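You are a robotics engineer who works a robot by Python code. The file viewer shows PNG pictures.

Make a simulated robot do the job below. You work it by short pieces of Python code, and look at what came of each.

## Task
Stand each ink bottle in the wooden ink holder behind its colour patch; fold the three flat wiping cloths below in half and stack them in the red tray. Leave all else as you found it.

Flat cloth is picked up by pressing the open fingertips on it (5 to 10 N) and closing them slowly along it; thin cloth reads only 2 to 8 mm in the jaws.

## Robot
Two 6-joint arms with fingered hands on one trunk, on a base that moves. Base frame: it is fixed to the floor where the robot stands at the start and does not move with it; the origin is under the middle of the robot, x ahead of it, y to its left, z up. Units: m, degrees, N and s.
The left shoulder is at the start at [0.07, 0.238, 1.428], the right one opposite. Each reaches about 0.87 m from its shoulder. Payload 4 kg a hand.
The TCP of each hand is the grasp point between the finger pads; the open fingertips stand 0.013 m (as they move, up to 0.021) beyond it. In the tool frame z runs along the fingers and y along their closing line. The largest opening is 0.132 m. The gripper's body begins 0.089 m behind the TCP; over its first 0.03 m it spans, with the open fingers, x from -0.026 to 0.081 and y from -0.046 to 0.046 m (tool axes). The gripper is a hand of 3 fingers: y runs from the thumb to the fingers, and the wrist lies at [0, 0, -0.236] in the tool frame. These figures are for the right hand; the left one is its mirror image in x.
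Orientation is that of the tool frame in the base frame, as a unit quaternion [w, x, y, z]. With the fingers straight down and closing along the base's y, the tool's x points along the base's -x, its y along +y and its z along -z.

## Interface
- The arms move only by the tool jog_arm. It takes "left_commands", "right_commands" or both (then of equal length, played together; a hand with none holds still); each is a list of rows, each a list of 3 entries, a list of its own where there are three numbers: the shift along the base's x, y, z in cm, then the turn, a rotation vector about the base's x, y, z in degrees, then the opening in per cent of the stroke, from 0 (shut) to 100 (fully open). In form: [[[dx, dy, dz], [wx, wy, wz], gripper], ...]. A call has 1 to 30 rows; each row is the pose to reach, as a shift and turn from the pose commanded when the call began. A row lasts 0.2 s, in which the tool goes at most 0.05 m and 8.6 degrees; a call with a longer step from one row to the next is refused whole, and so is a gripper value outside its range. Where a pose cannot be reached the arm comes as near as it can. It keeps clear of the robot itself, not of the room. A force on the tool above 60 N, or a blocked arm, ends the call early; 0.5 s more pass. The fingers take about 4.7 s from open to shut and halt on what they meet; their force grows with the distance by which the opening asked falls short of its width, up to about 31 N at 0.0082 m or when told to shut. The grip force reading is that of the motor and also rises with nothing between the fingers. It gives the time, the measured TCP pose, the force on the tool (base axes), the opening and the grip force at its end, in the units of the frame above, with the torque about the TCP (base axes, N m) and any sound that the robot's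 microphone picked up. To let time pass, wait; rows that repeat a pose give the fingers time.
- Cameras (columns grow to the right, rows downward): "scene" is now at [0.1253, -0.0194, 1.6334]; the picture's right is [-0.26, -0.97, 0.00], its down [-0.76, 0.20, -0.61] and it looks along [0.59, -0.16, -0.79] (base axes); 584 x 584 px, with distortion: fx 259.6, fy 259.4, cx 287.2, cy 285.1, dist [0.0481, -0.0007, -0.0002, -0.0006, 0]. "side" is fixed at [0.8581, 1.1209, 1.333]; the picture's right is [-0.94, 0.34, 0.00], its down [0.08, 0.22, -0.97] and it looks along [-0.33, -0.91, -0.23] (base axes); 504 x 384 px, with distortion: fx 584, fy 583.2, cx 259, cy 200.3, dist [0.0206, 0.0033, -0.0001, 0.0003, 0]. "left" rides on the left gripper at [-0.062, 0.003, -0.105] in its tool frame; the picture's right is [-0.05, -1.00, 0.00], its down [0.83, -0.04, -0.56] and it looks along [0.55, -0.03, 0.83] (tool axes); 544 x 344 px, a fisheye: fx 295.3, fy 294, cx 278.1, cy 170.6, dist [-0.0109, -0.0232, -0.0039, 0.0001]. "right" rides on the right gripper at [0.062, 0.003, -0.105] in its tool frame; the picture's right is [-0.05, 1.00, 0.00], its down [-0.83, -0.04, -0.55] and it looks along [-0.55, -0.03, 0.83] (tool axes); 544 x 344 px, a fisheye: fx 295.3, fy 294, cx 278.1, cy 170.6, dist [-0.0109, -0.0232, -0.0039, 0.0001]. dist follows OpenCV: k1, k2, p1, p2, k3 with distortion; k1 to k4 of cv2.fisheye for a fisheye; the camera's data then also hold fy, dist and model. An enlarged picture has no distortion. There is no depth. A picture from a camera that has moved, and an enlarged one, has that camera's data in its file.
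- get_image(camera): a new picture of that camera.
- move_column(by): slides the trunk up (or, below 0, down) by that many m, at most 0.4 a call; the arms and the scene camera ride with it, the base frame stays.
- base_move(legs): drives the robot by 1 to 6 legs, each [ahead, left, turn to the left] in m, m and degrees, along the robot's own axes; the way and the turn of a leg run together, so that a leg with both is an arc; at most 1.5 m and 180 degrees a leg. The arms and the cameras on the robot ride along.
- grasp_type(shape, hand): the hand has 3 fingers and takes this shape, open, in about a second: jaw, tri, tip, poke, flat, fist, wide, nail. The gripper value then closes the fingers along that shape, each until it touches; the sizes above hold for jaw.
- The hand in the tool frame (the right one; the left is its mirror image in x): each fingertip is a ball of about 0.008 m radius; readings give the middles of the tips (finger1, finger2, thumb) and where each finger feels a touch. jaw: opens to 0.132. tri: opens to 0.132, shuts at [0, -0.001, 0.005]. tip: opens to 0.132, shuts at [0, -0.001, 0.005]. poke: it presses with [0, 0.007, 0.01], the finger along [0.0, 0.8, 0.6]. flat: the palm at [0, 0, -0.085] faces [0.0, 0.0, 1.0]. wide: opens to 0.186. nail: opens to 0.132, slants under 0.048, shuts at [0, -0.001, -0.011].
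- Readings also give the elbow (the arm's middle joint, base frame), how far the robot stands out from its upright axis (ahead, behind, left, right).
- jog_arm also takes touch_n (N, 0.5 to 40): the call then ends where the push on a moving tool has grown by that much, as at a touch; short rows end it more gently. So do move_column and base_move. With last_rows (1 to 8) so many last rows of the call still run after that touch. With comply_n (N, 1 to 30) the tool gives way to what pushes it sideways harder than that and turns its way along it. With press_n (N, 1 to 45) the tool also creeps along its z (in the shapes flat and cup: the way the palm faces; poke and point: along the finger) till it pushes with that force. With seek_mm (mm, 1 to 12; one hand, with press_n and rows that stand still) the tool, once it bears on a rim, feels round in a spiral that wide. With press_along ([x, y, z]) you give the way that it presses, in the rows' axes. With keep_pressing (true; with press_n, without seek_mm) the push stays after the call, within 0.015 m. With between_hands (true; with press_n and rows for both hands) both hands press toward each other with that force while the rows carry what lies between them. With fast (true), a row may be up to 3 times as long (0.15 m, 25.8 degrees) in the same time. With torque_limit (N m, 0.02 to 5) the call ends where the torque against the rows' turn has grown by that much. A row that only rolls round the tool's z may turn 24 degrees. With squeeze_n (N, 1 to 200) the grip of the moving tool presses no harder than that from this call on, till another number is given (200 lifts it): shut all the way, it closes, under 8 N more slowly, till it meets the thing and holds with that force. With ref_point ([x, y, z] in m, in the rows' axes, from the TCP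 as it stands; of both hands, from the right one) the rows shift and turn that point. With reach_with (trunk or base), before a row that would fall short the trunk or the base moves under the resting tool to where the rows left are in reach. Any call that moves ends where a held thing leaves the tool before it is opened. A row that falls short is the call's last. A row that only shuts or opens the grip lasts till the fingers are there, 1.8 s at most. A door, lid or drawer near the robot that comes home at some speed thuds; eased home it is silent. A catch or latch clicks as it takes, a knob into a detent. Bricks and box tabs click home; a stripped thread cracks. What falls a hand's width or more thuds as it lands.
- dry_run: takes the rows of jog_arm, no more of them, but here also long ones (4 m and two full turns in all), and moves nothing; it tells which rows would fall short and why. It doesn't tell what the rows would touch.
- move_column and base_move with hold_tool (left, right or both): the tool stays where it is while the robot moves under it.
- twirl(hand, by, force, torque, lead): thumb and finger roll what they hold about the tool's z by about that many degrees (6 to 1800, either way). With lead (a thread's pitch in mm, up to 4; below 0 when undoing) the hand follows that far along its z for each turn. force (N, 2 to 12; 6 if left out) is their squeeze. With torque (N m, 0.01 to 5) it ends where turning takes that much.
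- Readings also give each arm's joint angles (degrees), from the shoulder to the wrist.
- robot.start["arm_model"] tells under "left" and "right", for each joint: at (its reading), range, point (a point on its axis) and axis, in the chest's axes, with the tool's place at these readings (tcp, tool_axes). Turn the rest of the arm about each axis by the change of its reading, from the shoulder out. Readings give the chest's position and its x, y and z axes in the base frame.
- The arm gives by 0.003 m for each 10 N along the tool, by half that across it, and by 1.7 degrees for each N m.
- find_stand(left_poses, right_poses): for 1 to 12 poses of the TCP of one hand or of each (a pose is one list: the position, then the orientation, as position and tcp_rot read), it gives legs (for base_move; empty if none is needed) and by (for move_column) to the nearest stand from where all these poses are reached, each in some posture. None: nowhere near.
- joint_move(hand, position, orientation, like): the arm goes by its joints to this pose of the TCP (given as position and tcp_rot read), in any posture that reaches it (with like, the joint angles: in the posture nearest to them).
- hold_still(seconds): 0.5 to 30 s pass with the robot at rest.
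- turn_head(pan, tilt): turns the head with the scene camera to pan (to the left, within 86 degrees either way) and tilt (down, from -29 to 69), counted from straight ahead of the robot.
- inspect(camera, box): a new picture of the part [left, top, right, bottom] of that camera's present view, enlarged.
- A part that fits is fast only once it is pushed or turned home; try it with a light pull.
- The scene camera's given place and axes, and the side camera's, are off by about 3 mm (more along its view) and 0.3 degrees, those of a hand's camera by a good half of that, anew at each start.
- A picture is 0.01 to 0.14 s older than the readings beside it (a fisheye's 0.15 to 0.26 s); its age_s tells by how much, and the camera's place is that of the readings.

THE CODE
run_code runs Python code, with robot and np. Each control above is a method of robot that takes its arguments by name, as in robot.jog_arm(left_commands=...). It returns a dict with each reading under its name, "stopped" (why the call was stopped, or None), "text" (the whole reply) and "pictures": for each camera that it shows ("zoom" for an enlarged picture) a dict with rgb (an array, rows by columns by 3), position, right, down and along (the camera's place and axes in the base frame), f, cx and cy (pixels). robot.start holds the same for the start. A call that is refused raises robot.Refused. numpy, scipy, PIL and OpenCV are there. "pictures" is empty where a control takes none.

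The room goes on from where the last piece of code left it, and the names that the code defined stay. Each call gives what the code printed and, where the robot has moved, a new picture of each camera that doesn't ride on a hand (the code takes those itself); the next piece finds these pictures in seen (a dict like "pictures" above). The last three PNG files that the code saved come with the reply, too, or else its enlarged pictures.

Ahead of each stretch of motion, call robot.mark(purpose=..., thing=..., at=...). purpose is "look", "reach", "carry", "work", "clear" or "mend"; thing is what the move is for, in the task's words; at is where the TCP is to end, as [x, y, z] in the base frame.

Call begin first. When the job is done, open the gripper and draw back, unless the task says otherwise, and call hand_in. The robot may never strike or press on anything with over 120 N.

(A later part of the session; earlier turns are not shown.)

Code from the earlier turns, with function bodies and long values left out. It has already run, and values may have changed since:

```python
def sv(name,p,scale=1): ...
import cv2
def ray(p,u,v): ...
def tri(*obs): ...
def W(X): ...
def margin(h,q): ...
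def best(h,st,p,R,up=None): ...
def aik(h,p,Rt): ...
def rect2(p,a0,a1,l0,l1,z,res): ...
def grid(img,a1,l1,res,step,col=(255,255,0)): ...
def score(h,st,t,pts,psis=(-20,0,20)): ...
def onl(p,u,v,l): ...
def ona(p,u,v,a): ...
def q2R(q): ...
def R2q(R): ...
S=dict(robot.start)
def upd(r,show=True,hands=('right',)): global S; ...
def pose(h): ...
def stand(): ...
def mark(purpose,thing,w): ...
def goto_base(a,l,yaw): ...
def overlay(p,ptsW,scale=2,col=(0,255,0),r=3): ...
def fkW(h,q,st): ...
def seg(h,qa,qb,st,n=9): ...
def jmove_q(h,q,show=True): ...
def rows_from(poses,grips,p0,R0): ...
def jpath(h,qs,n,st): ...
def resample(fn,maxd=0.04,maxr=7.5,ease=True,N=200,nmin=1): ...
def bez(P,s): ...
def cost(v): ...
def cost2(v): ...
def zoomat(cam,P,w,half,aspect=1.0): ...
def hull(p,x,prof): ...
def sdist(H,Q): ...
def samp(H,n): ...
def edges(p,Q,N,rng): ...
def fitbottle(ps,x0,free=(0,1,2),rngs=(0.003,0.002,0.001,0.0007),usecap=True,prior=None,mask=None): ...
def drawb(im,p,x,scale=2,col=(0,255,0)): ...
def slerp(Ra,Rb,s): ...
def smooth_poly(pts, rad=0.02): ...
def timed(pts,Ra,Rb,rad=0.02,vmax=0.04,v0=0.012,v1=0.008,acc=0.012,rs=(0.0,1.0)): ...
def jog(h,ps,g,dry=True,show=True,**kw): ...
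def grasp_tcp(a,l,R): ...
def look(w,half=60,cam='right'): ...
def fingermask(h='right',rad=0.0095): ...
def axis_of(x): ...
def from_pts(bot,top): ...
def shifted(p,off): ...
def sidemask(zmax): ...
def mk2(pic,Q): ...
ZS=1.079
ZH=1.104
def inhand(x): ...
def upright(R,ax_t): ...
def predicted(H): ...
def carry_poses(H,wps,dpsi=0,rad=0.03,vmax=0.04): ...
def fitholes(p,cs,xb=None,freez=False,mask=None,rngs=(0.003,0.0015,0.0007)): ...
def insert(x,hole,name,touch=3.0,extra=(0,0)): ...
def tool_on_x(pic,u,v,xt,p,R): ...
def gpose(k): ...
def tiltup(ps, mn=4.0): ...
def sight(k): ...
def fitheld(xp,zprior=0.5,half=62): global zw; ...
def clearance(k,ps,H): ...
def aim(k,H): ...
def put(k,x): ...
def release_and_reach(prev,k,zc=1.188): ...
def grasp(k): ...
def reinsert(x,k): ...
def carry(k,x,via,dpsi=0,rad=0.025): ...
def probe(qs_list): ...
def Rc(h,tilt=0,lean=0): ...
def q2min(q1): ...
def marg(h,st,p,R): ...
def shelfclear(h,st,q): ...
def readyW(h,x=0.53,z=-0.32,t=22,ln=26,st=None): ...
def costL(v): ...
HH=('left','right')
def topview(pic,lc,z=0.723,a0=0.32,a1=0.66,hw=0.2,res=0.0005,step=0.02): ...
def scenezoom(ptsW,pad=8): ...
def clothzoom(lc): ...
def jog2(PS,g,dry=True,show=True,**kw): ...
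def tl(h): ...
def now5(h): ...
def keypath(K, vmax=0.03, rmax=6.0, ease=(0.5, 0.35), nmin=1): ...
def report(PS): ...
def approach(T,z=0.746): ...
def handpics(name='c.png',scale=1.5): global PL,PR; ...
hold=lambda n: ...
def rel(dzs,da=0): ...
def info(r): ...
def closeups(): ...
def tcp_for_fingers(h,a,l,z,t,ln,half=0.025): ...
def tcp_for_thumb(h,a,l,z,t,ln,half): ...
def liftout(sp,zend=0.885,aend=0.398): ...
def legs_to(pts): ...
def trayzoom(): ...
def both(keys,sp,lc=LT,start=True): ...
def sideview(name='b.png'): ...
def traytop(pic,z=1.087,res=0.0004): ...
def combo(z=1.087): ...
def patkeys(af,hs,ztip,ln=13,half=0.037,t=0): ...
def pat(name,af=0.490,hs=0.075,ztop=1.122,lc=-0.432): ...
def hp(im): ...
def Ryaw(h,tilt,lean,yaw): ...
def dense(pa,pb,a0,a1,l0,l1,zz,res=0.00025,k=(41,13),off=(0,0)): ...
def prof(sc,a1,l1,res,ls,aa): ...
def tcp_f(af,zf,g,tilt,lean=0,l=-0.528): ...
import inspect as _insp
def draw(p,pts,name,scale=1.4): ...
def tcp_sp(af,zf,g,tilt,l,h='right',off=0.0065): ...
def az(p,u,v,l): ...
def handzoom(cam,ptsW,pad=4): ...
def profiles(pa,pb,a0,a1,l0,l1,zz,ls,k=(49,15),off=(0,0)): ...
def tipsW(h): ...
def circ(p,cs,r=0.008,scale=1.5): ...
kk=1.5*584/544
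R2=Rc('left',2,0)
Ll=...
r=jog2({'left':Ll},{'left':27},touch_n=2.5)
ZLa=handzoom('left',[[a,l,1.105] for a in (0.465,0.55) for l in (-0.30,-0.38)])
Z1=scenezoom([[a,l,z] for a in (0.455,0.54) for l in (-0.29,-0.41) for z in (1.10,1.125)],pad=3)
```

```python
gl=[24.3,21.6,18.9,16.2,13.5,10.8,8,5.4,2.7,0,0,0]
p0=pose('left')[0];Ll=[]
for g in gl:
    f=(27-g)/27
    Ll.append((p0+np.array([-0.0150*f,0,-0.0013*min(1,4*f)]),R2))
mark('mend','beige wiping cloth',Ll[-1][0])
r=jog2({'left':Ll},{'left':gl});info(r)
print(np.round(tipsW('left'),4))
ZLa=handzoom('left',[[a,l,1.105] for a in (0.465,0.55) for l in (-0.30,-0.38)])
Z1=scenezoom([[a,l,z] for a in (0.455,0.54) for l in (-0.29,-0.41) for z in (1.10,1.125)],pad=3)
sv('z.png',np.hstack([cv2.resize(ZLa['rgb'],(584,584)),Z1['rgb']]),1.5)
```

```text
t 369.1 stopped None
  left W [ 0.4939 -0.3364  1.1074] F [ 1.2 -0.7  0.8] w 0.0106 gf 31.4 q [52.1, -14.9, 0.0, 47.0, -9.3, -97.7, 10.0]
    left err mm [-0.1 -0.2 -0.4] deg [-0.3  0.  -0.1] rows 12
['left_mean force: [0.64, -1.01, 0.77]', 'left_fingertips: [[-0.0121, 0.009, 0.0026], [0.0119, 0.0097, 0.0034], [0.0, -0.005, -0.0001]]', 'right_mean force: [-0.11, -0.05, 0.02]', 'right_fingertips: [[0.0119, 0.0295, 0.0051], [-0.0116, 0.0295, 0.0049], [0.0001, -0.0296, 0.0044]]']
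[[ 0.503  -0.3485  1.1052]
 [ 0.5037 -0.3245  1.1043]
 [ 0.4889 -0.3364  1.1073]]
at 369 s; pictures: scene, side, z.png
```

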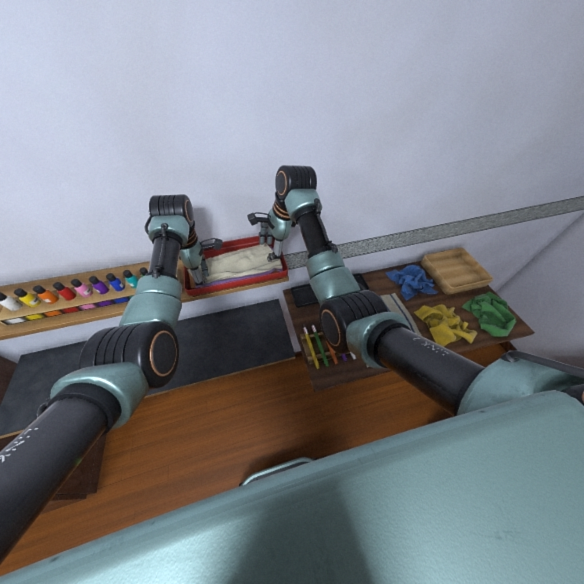

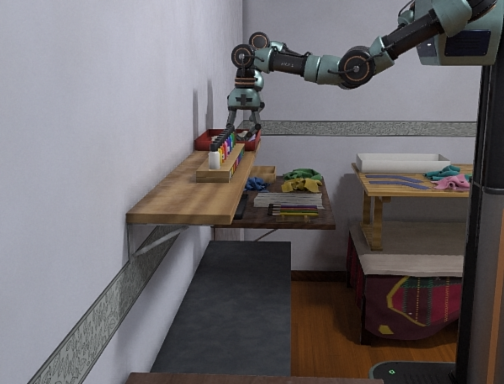

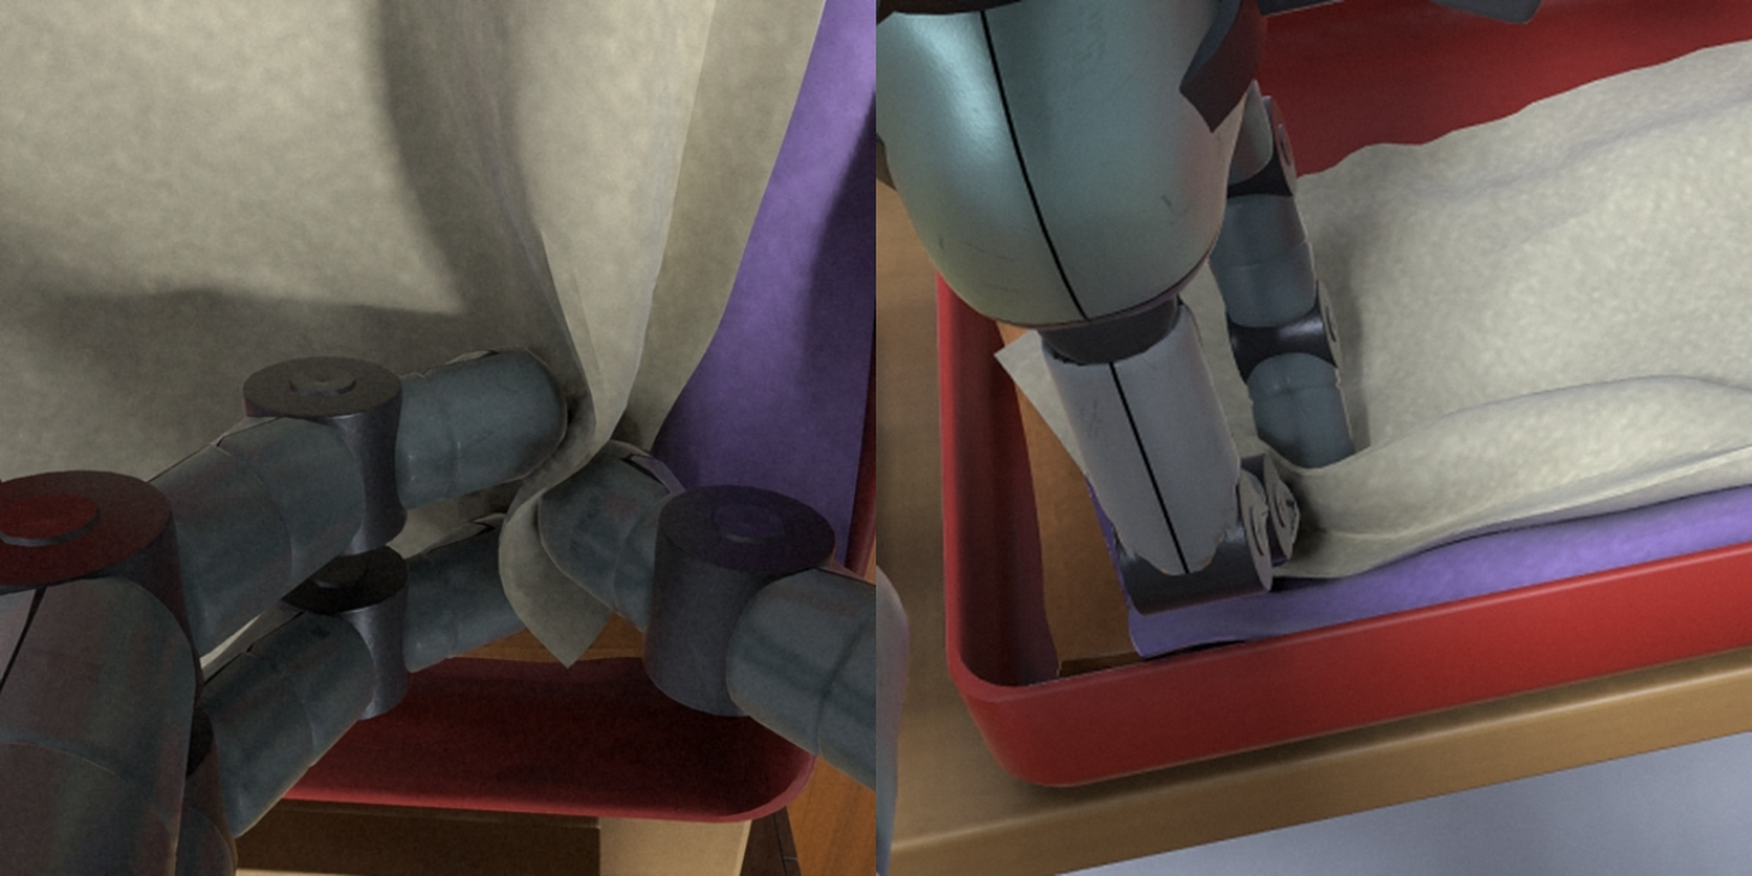

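```python
def pairpics(cam,lc,name='z.png',z=1.105):
    global ZH,ZS
    ZH=handzoom(cam,[[a,lc+l,z] for a in (0.465,0.56) for l in (-0.04,0.04)])
    ZS=scenezoom([[a,lc+l,zz_] for a in (0.455,0.60) for l in (-0.05,0.05) for zz_ in (z-0.01,z+0.015)],pad=3)
    sv(name,np.hstack([cv2.resize(ZH['rgb'],(584,584)),ZS['rgb']]),1.5)
Rr=keypath({'right':[now5('right'),[0.512,-0.542,1.142,3,4],[0.511,-0.543,1.128,0,0]]},vmax=0.016,rmax=5,ease=(0.5,0.6))['right']
R0=Rc('right',0,0)
Rr+=[(np.array([0.511,-0.543,z]),R0) for z in (1.123,1.119,1.115,1.112,1.1095,1.1075,1.106)]
report({'right':Rr})
mark('mend','beige wiping cloth',Rr[-1][0])
r=jog2({'right':Rr},{'right':28.5},touch_n=2.5);info(r)
print(np.round(tipsW('right'),4))
pairpics('right',-0.543)
```

```text
right margin [15, 14, 13, 12, 11, 11, 10, 9, 8, 8, 7, 7, 6] shelf mm [37, 33, 28, 21, 12, 5, 0, -4, -8, -11, -12, -12, -12]
t 372.5 stopped None
  right W [ 0.5124 -0.5431  1.1063] F [-0.1  0.2  1.8] w 0.0372 gf 0.0 q [60.8, -11.8, 0.0, 31.3, -5.8, -92.6, 10.1]
    right err mm [ 1.4 -0.1  0.3] deg [-0.1  0.2  0.2] rows 13
['left_fingertips: [[-0.0121, 0.009, 0.0026], [0.0119, 0.0097, 0.0034], [0.0, -0.005, -0.0001]]', 'right_fingertips: [[0.0122, 0.0268, 0.0045], [-0.0121, 0.0262, 0.0045], [0.0001, -0.0282, 0.0047]]']
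[[ 0.5392 -0.5308  1.1017]
 [ 0.5386 -0.5551  1.1017]
 [ 0.4842 -0.543   1.1017]]
at 372 s; pictures: scene, side, z.png
```

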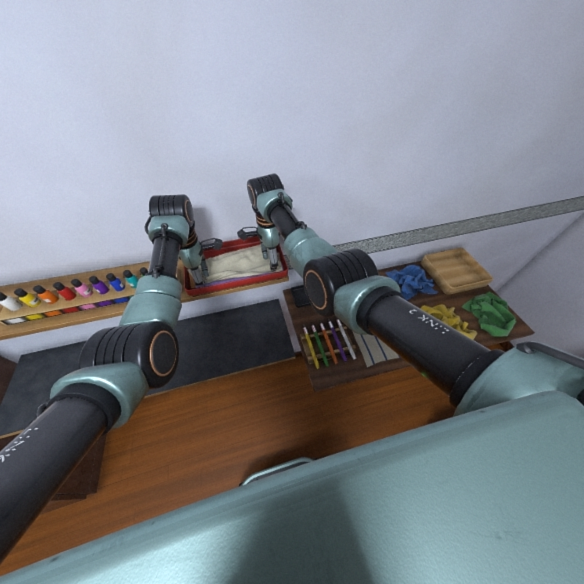

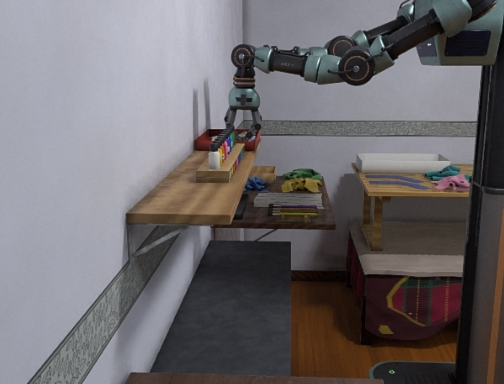

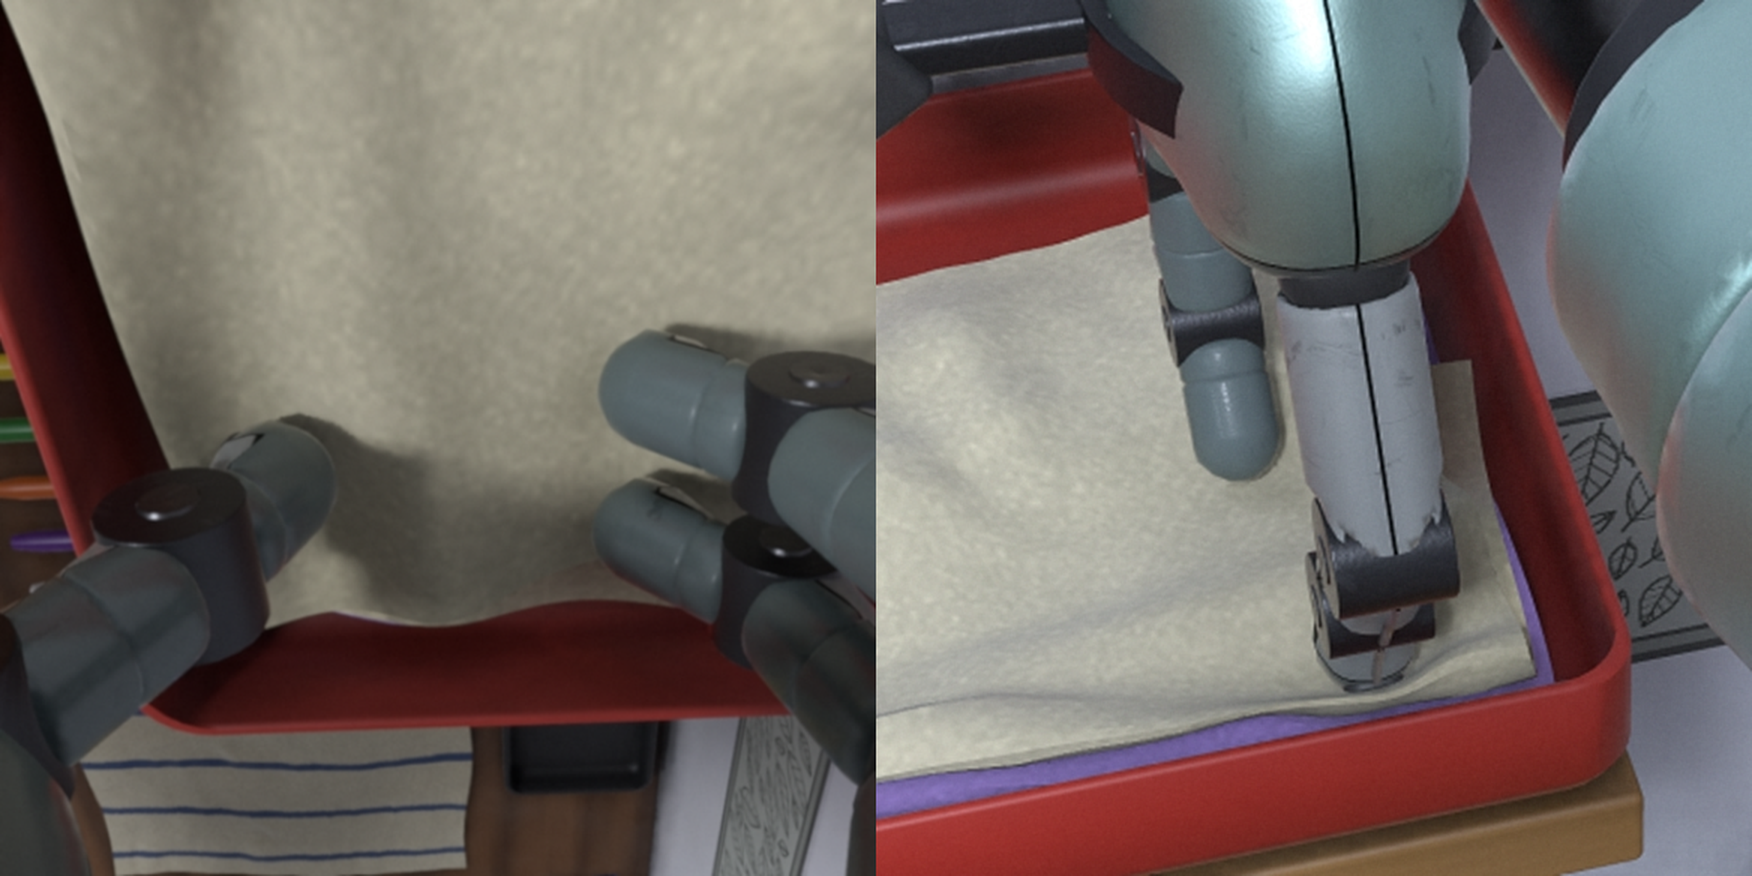

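```python
ZS0=ZS
gr=[25.8,23.1,20.4,17.7,15.0,15.0]
p0=pose('right')[0];Rr=[(p0+np.array([-0.066*(28.5-g)/100,0,0]),R0) for g in gr]
mark('mend','beige wiping cloth',Rr[-1][0])
r=jog2({'right':Rr},{'right':gr});info(r)
print(np.round(tipsW('right'),4))
pairpics('right',-0.543)
sv('t.png',trayzoom(),1.4)
```

```text
t 374.7 stopped None
  right W [ 0.5026 -0.543   1.1065] F [0.3 0.2 1.1] w 0.0197 gf 0.1 q [55.9, -12.3, 0.0, 40.5, -6.8, -96.6, 9.8]
    right err mm [-0.9  0.1  0.2] deg [ 0.1 -0.2 -0.3] rows 6
['left_fingertips: [[-0.0121, 0.009, 0.0026], [0.0119, 0.0097, 0.0034], [0.0, -0.005, -0.0001]]', 'right_fingertips: [[0.012, 0.0176, 0.0059], [-0.0116, 0.0186, 0.0053], [-0.0001, -0.02, 0.0045]]']
[[ 0.5203 -0.531   1.1007]
 [ 0.5212 -0.5546  1.1012]
 [ 0.4826 -0.543   1.1019]]
at 375 s; pictures: scene, side, z.png, t.png
```

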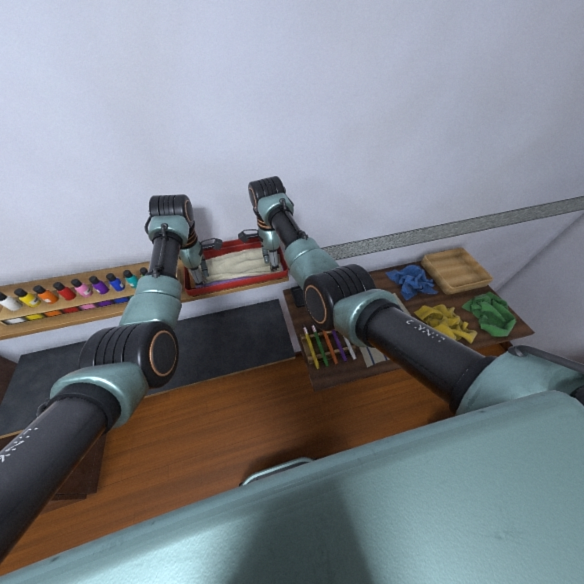

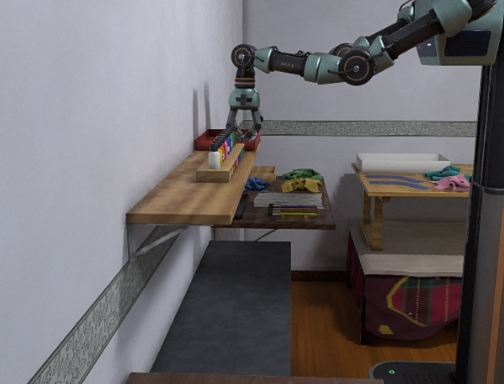

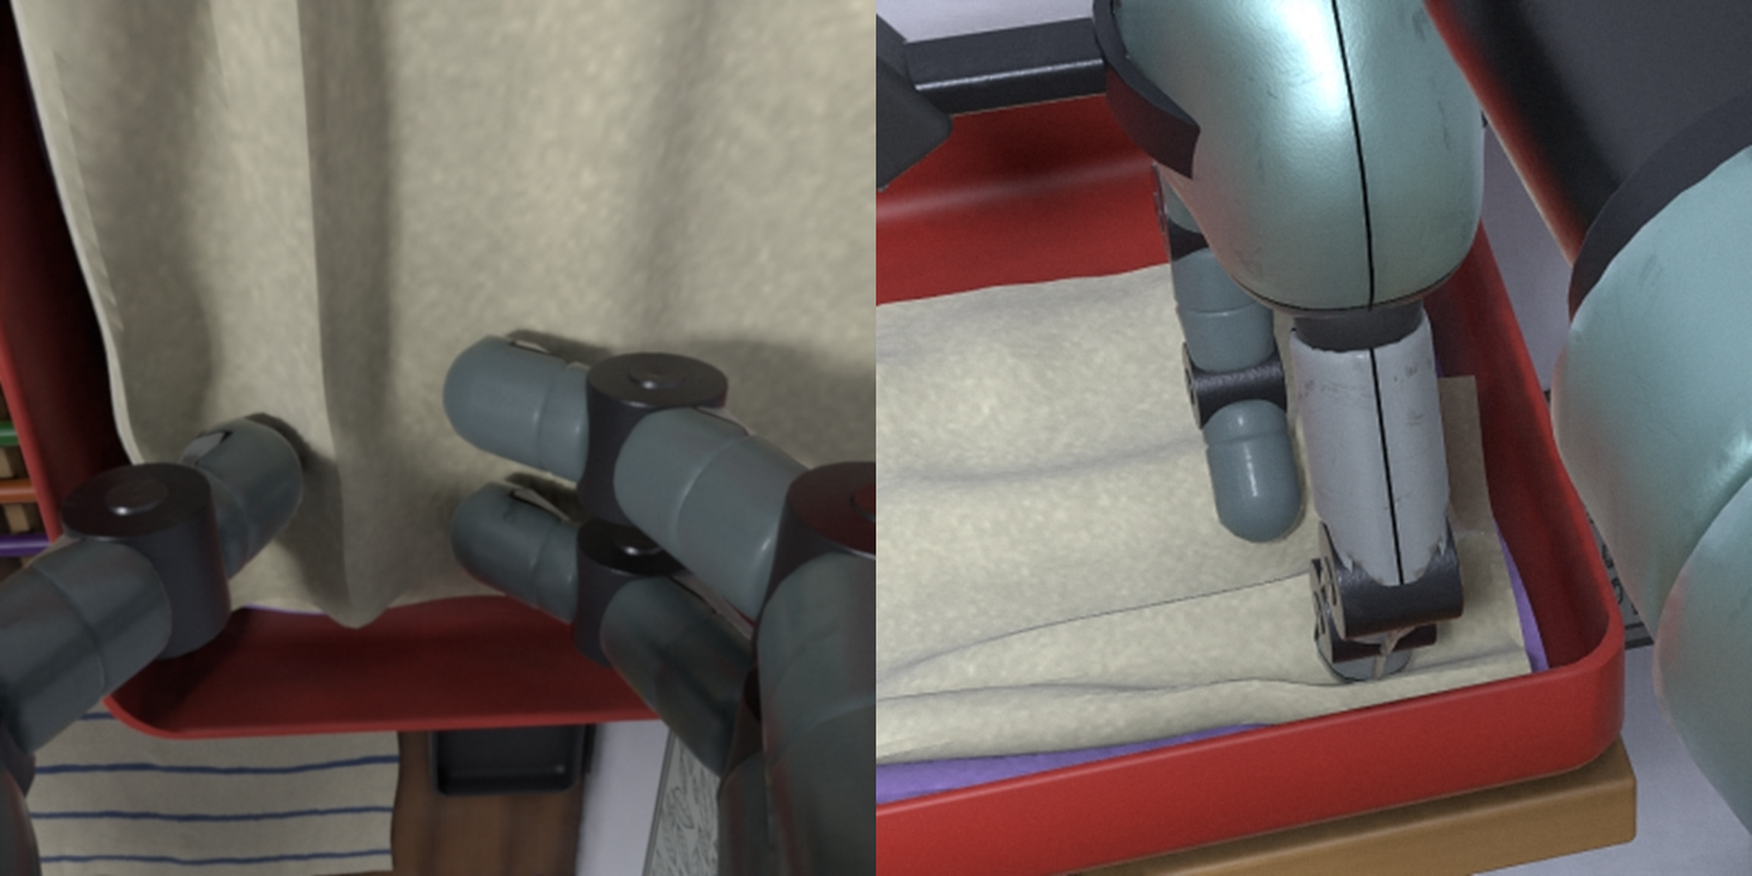

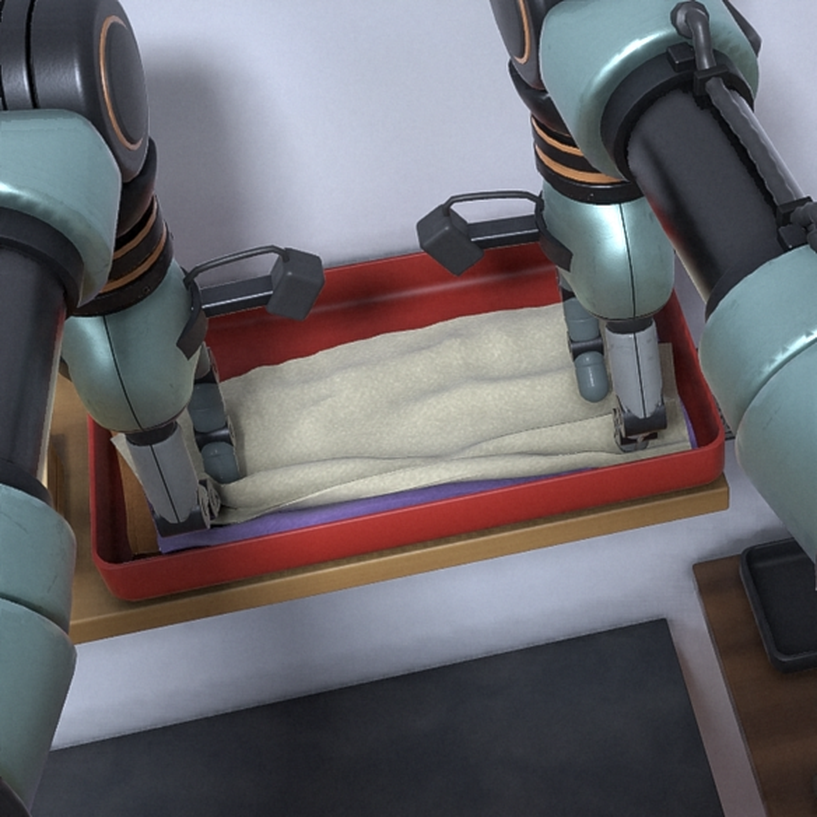

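```python
gr=[12.3,9.6,6.5,3.2,0,0,0]
p0=pose('right')[0];Rr=[(p0+np.array([-0.0090*(15-g)/15,0,0.0006*(15-g)/15]),R0) for g in gr]
mark('mend','beige wiping cloth',Rr[-1][0])
r=jog2({'right':Rr},{'right':gr});info(r)
print(np.round(tipsW('right'),4))
pairpics('right',-0.543)
sv('t.png',trayzoom(),1.4)
```

```text
t 376.4 stopped None
  right W [ 0.4935 -0.5433  1.1061] F [0.7 0.3 0.9] w 0.0079 gf 31.1 q [52.9, -12.6, 0.0, 45.9, -7.6, -99.1, 9.2]
    right err mm [-0.1 -0.3 -1. ] deg [ 0.1 -0.1 -0.1] rows 7
['left_mean force: [0.43, -1.14, 0.81]', 'left_fingertips: [[-0.0121, 0.009, 0.0026], [0.0119, 0.0097, 0.0034], [0.0, -0.005, -0.0001]]', 'right_mean force: [0.74, -0.03, 0.79]', 'right_fingertips: [[0.0125, 0.0065, 0.0026], [-0.0119, 0.0067, 0.003], [-0.0004, -0.003, -0.0008]]']
[[ 0.5    -0.5308  1.1035]
 [ 0.5002 -0.5552  1.1031]
 [ 0.4905 -0.5437  1.1069]]
at 376 s; pictures: scene, side, z.png, t.png
```

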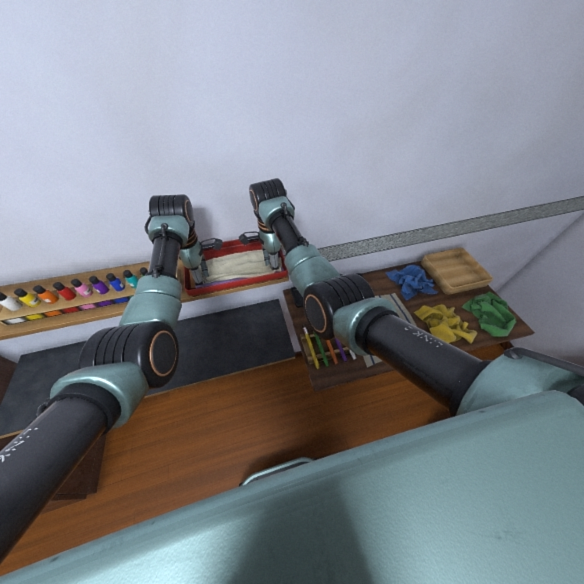

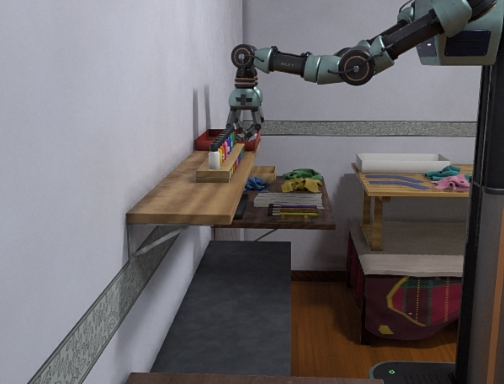

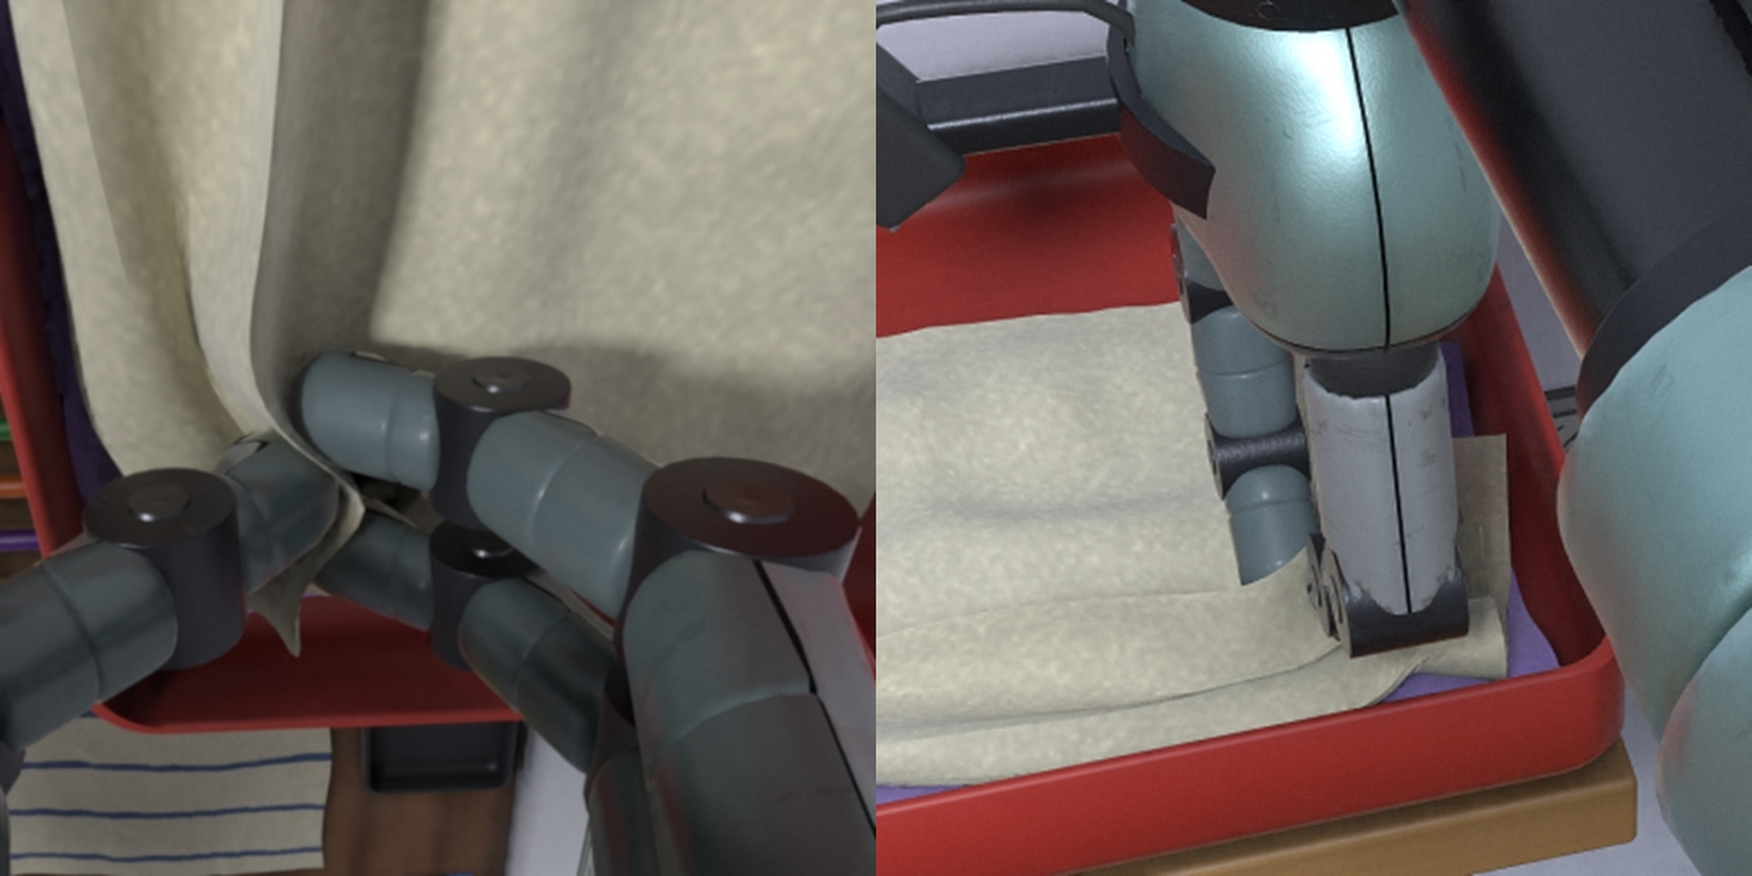

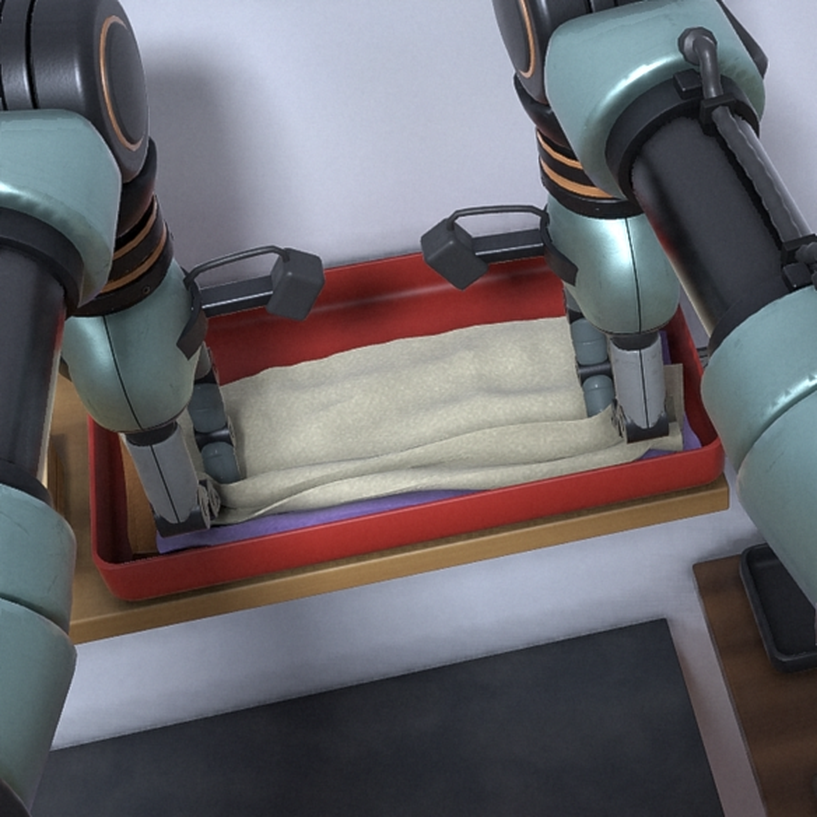

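```python
nl,nr=now5('left'),now5('right')
K={'left':[nl,[nl[0]+0.001,nl[1],1.125,5,2],[nl[0]+0.004,nl[1],1.158,14,6]],'right':[nr,[nr[0]+0.001,nr[1],1.125,4,2],[nr[0]+0.004,nr[1],1.158,14,6]]}
PS=keypath(K,vmax=0.008,rmax=3);report(PS)
mark('mend','beige wiping cloth',PS['right'][-1][0])
r=jog2(PS,0);info(r)
handpics('c.png',1.6);sv('t.png',trayzoom(),1.4)
```

```text
left margin [8, 7, 6, 5, 4, 2, 1, 1] shelf mm [-12, -5, 2, 10, 18, 26, 32, 35]
right margin [10, 10, 10, 9, 8, 7, 6, 6] shelf mm [-12, -5, 3, 10, 18, 26, 32, 35]
t 378.6 stopped None
  left W [ 0.4983 -0.3356  1.1582] F [ 0.7 -1.1  0. ] w 0.0101 gf 30.4 q [43.0, -15.6, 0.0, 71.4, -8.0, -100.3, 5.8]
  right W [ 0.4968 -0.5432  1.1583] F [ 0.  -0.1  0. ] w 0.0067 gf 30.8 q [42.0, -13.1, 0.0, 74.0, -5.9, -101.6, 5.1]
    left err mm [0.2 0.3 0.2] deg [ 0.4  0.1 -0.1] rows 8
    right err mm [-0.7  0.1  0.3] deg [-0.1 -0.1  0. ] rows 8
['left_fingertips: [[-0.0121, 0.009, 0.0026], [0.0119, 0.0097, 0.0034], [0.0, -0.005, -0.0001]]', 'right_fingertips: [[0.0122, 0.0067, 0.0035], [-0.0119, 0.0067, 0.003], [-0.0001, -0.0028, -0.0002]]']
at 379 s; pictures: scene, side, c.png, t.png
```

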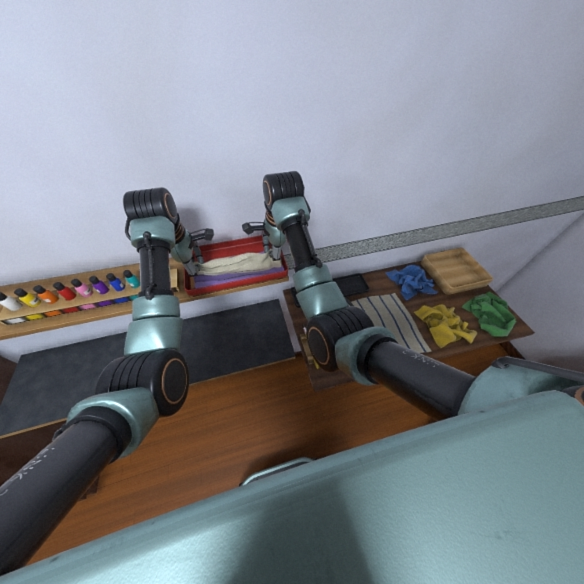

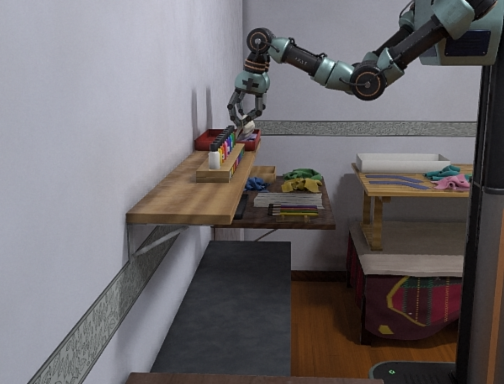

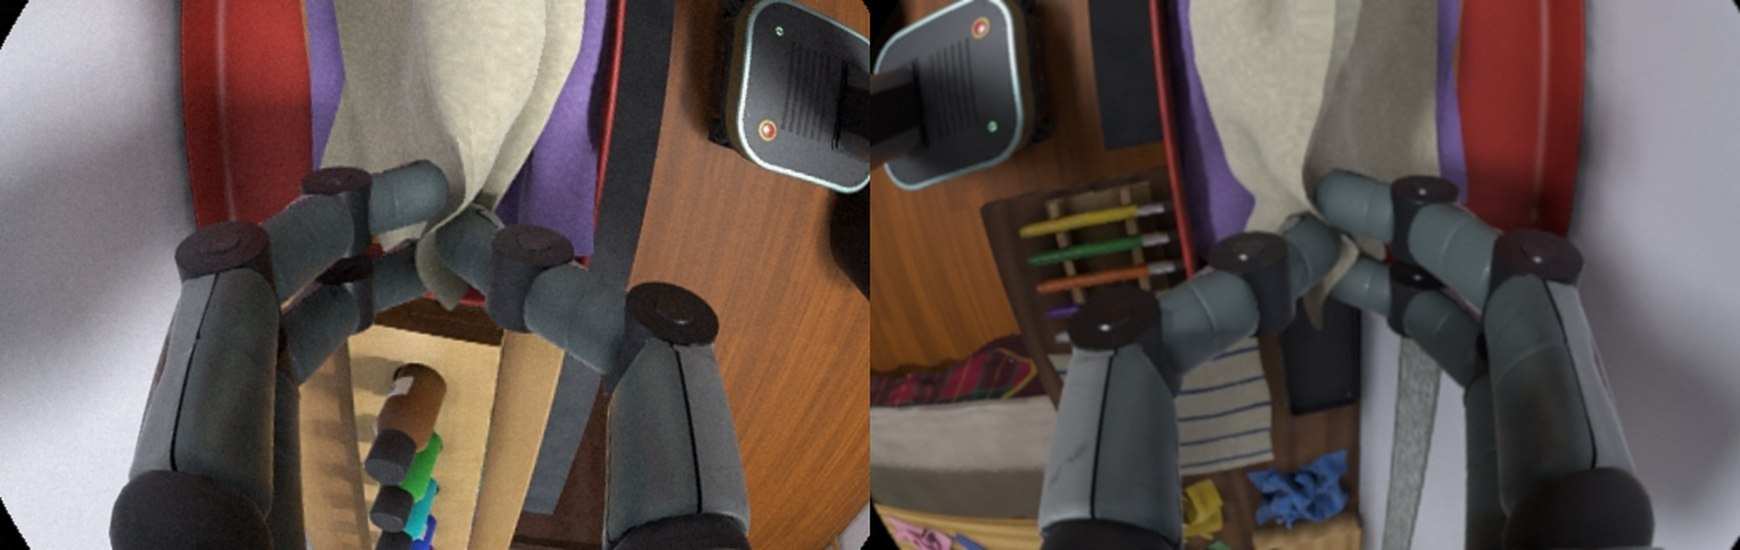

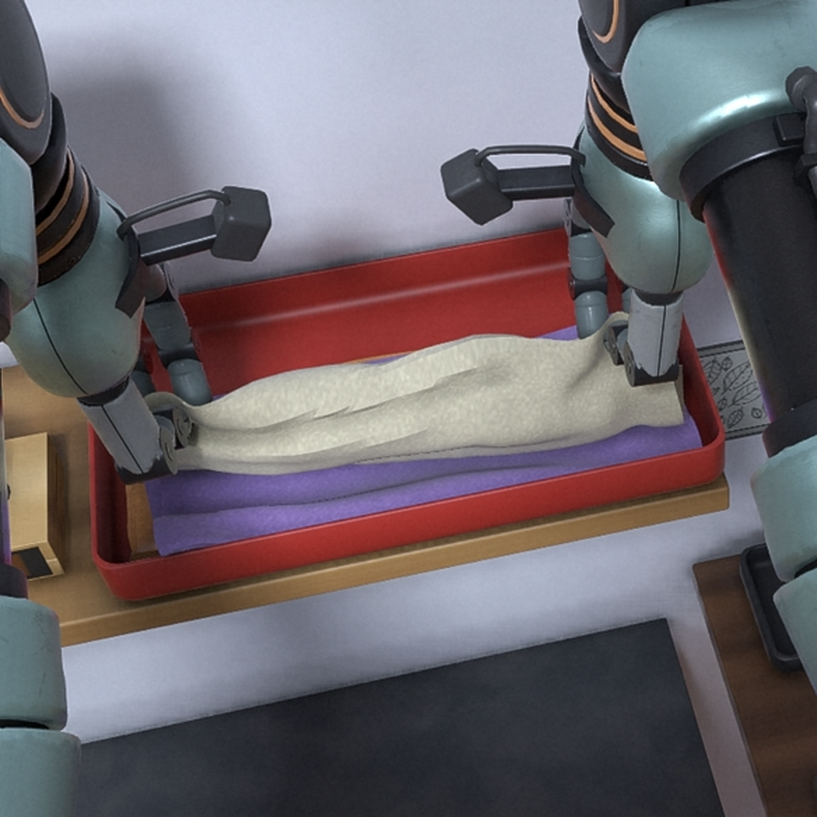

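```python
st=stand()
for h in HH:
    l=now5(h)[1]
    for a,z,t,ln in [(0.515,1.19,26,6),(0.515,1.19,28,12),(0.545,1.23,38,5),(0.545,1.23,38,12),(0.58,1.262,44,0),(0.58,1.262,44,10),(0.58,1.262,48,0),(0.60,1.23,40,0),(0.60,1.198,38,0),(0.543,1.15,29,6),(0.543,1.15,20,6),(0.5,1.125,20,13),(0.5,1.125,10,3)]:
        m,q=marg(h,st,np.array([a,l,z]),Rc(h,t,ln));print(h,(a,z,t,ln),round(m),None if q is None else np.round(q).astype(int).tolist())
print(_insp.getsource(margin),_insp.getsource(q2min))
```

```text
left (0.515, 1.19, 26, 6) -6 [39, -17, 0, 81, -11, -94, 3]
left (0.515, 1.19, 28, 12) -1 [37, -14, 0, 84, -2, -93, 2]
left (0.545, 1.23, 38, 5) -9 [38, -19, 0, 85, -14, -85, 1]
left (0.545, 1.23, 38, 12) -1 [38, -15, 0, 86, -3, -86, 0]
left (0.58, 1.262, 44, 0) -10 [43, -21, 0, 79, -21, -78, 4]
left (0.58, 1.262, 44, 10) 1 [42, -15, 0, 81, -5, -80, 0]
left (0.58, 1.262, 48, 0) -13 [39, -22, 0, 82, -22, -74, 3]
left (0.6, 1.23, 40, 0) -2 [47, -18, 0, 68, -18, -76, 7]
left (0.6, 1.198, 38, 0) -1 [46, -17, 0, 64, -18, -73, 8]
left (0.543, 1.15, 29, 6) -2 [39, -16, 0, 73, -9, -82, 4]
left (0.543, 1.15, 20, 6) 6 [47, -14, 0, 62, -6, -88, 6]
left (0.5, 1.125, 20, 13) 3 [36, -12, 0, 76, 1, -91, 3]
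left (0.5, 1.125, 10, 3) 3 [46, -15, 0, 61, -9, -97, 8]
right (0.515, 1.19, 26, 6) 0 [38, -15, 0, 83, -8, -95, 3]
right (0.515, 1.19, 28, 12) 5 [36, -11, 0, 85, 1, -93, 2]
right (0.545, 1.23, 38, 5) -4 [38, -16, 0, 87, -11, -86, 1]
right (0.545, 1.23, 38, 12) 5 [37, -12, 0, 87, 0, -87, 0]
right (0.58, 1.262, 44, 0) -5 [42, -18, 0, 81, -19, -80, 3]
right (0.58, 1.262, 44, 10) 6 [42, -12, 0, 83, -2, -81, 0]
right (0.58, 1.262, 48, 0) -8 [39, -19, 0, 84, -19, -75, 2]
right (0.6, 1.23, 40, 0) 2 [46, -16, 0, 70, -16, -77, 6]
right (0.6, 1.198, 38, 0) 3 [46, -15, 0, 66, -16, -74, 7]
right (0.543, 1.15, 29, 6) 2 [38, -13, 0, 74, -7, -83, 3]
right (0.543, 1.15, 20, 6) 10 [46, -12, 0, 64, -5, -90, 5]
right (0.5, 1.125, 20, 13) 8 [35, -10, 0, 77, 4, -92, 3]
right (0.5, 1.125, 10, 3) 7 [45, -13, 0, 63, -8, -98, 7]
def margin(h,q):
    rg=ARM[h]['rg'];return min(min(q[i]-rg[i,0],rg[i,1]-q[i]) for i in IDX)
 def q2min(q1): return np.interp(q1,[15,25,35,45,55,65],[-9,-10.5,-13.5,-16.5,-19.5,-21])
at 379 s; pictures: none, as the robot has not moved
```

```python
nl,nr=now5('left'),now5('right')
keys=[(0.512,1.19,25,12),(0.54,1.232,36,13),(0.575,1.268,43,11)]
K={'left':[nl]+[[a,-0.333,z,t,ln] for a,z,t,ln in keys],'right':[nr]+[[a,-0.541,z,t,ln] for a,z,t,ln in keys]}
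PS=keypath(K,vmax=0.012,rmax=3.5);report(PS)
mark('mend','beige wiping cloth',PS['right'][-1][0])
r=jog2(PS,0);info(r)
handpics('c.png',1.6)
Z=scenezoom([[a,l,z] for a in (0.45,0.63) for l in (-0.28,-0.59) for z in (1.08,1.27)],pad=3);sv('t.png',Z,1.6)
ZD=robot.inspect(camera='side',box=[190,60,290,160])['pictures']['zoom'];sv('s.png',ZD,1.6)
```

```text
left margin [1, 2, 2, 2, 2, 1, 1, 2, 2, 2, 2, 3, 3, 3] shelf mm [39, 47, 55, 64, 73, 83, 93, 102, 111, 120, 128, 136, 142, 145]
right margin [5, 6, 6, 6, 6, 6, 6, 6, 6, 6, 7, 7, 7, 7] shelf mm [39, 47, 55, 64, 73, 83, 93, 102, 111, 120, 128, 136, 142, 145]
t 381.8 stopped None
  left W [ 0.5741 -0.3331  1.2675] F [ 0.7 -0.9  0. ] w 0.0098 gf 31.1 q [42.3, -14.4, 0.0, 83.4, -3.3, -82.6, 0.5]
  right W [ 0.5746 -0.5418  1.268 ] F [-0.1 -0.   0.3] w 0.0065 gf 31.2 q [42.0, -12.0, 0.0, 84.6, -1.0, -83.3, -0.1]
    left err mm [-0.9 -0.1 -0.5] deg [-0.3  0.1  0.3] rows 14
    right err mm [-0.4 -0.8  0. ] deg [0.1 0.  0.3] rows 14
['left_fingertips: [[-0.0121, 0.009, 0.0026], [0.0119, 0.0097, 0.0034], [0.0, -0.005, -0.0001]]', 'right_fingertips: [[0.0121, 0.0058, 0.0017], [-0.0119, 0.0067, 0.003], [-0.0001, -0.0028, -0.0002]]']
at 383 s; pictures: scene, side, c.png, t.png, s.png
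```

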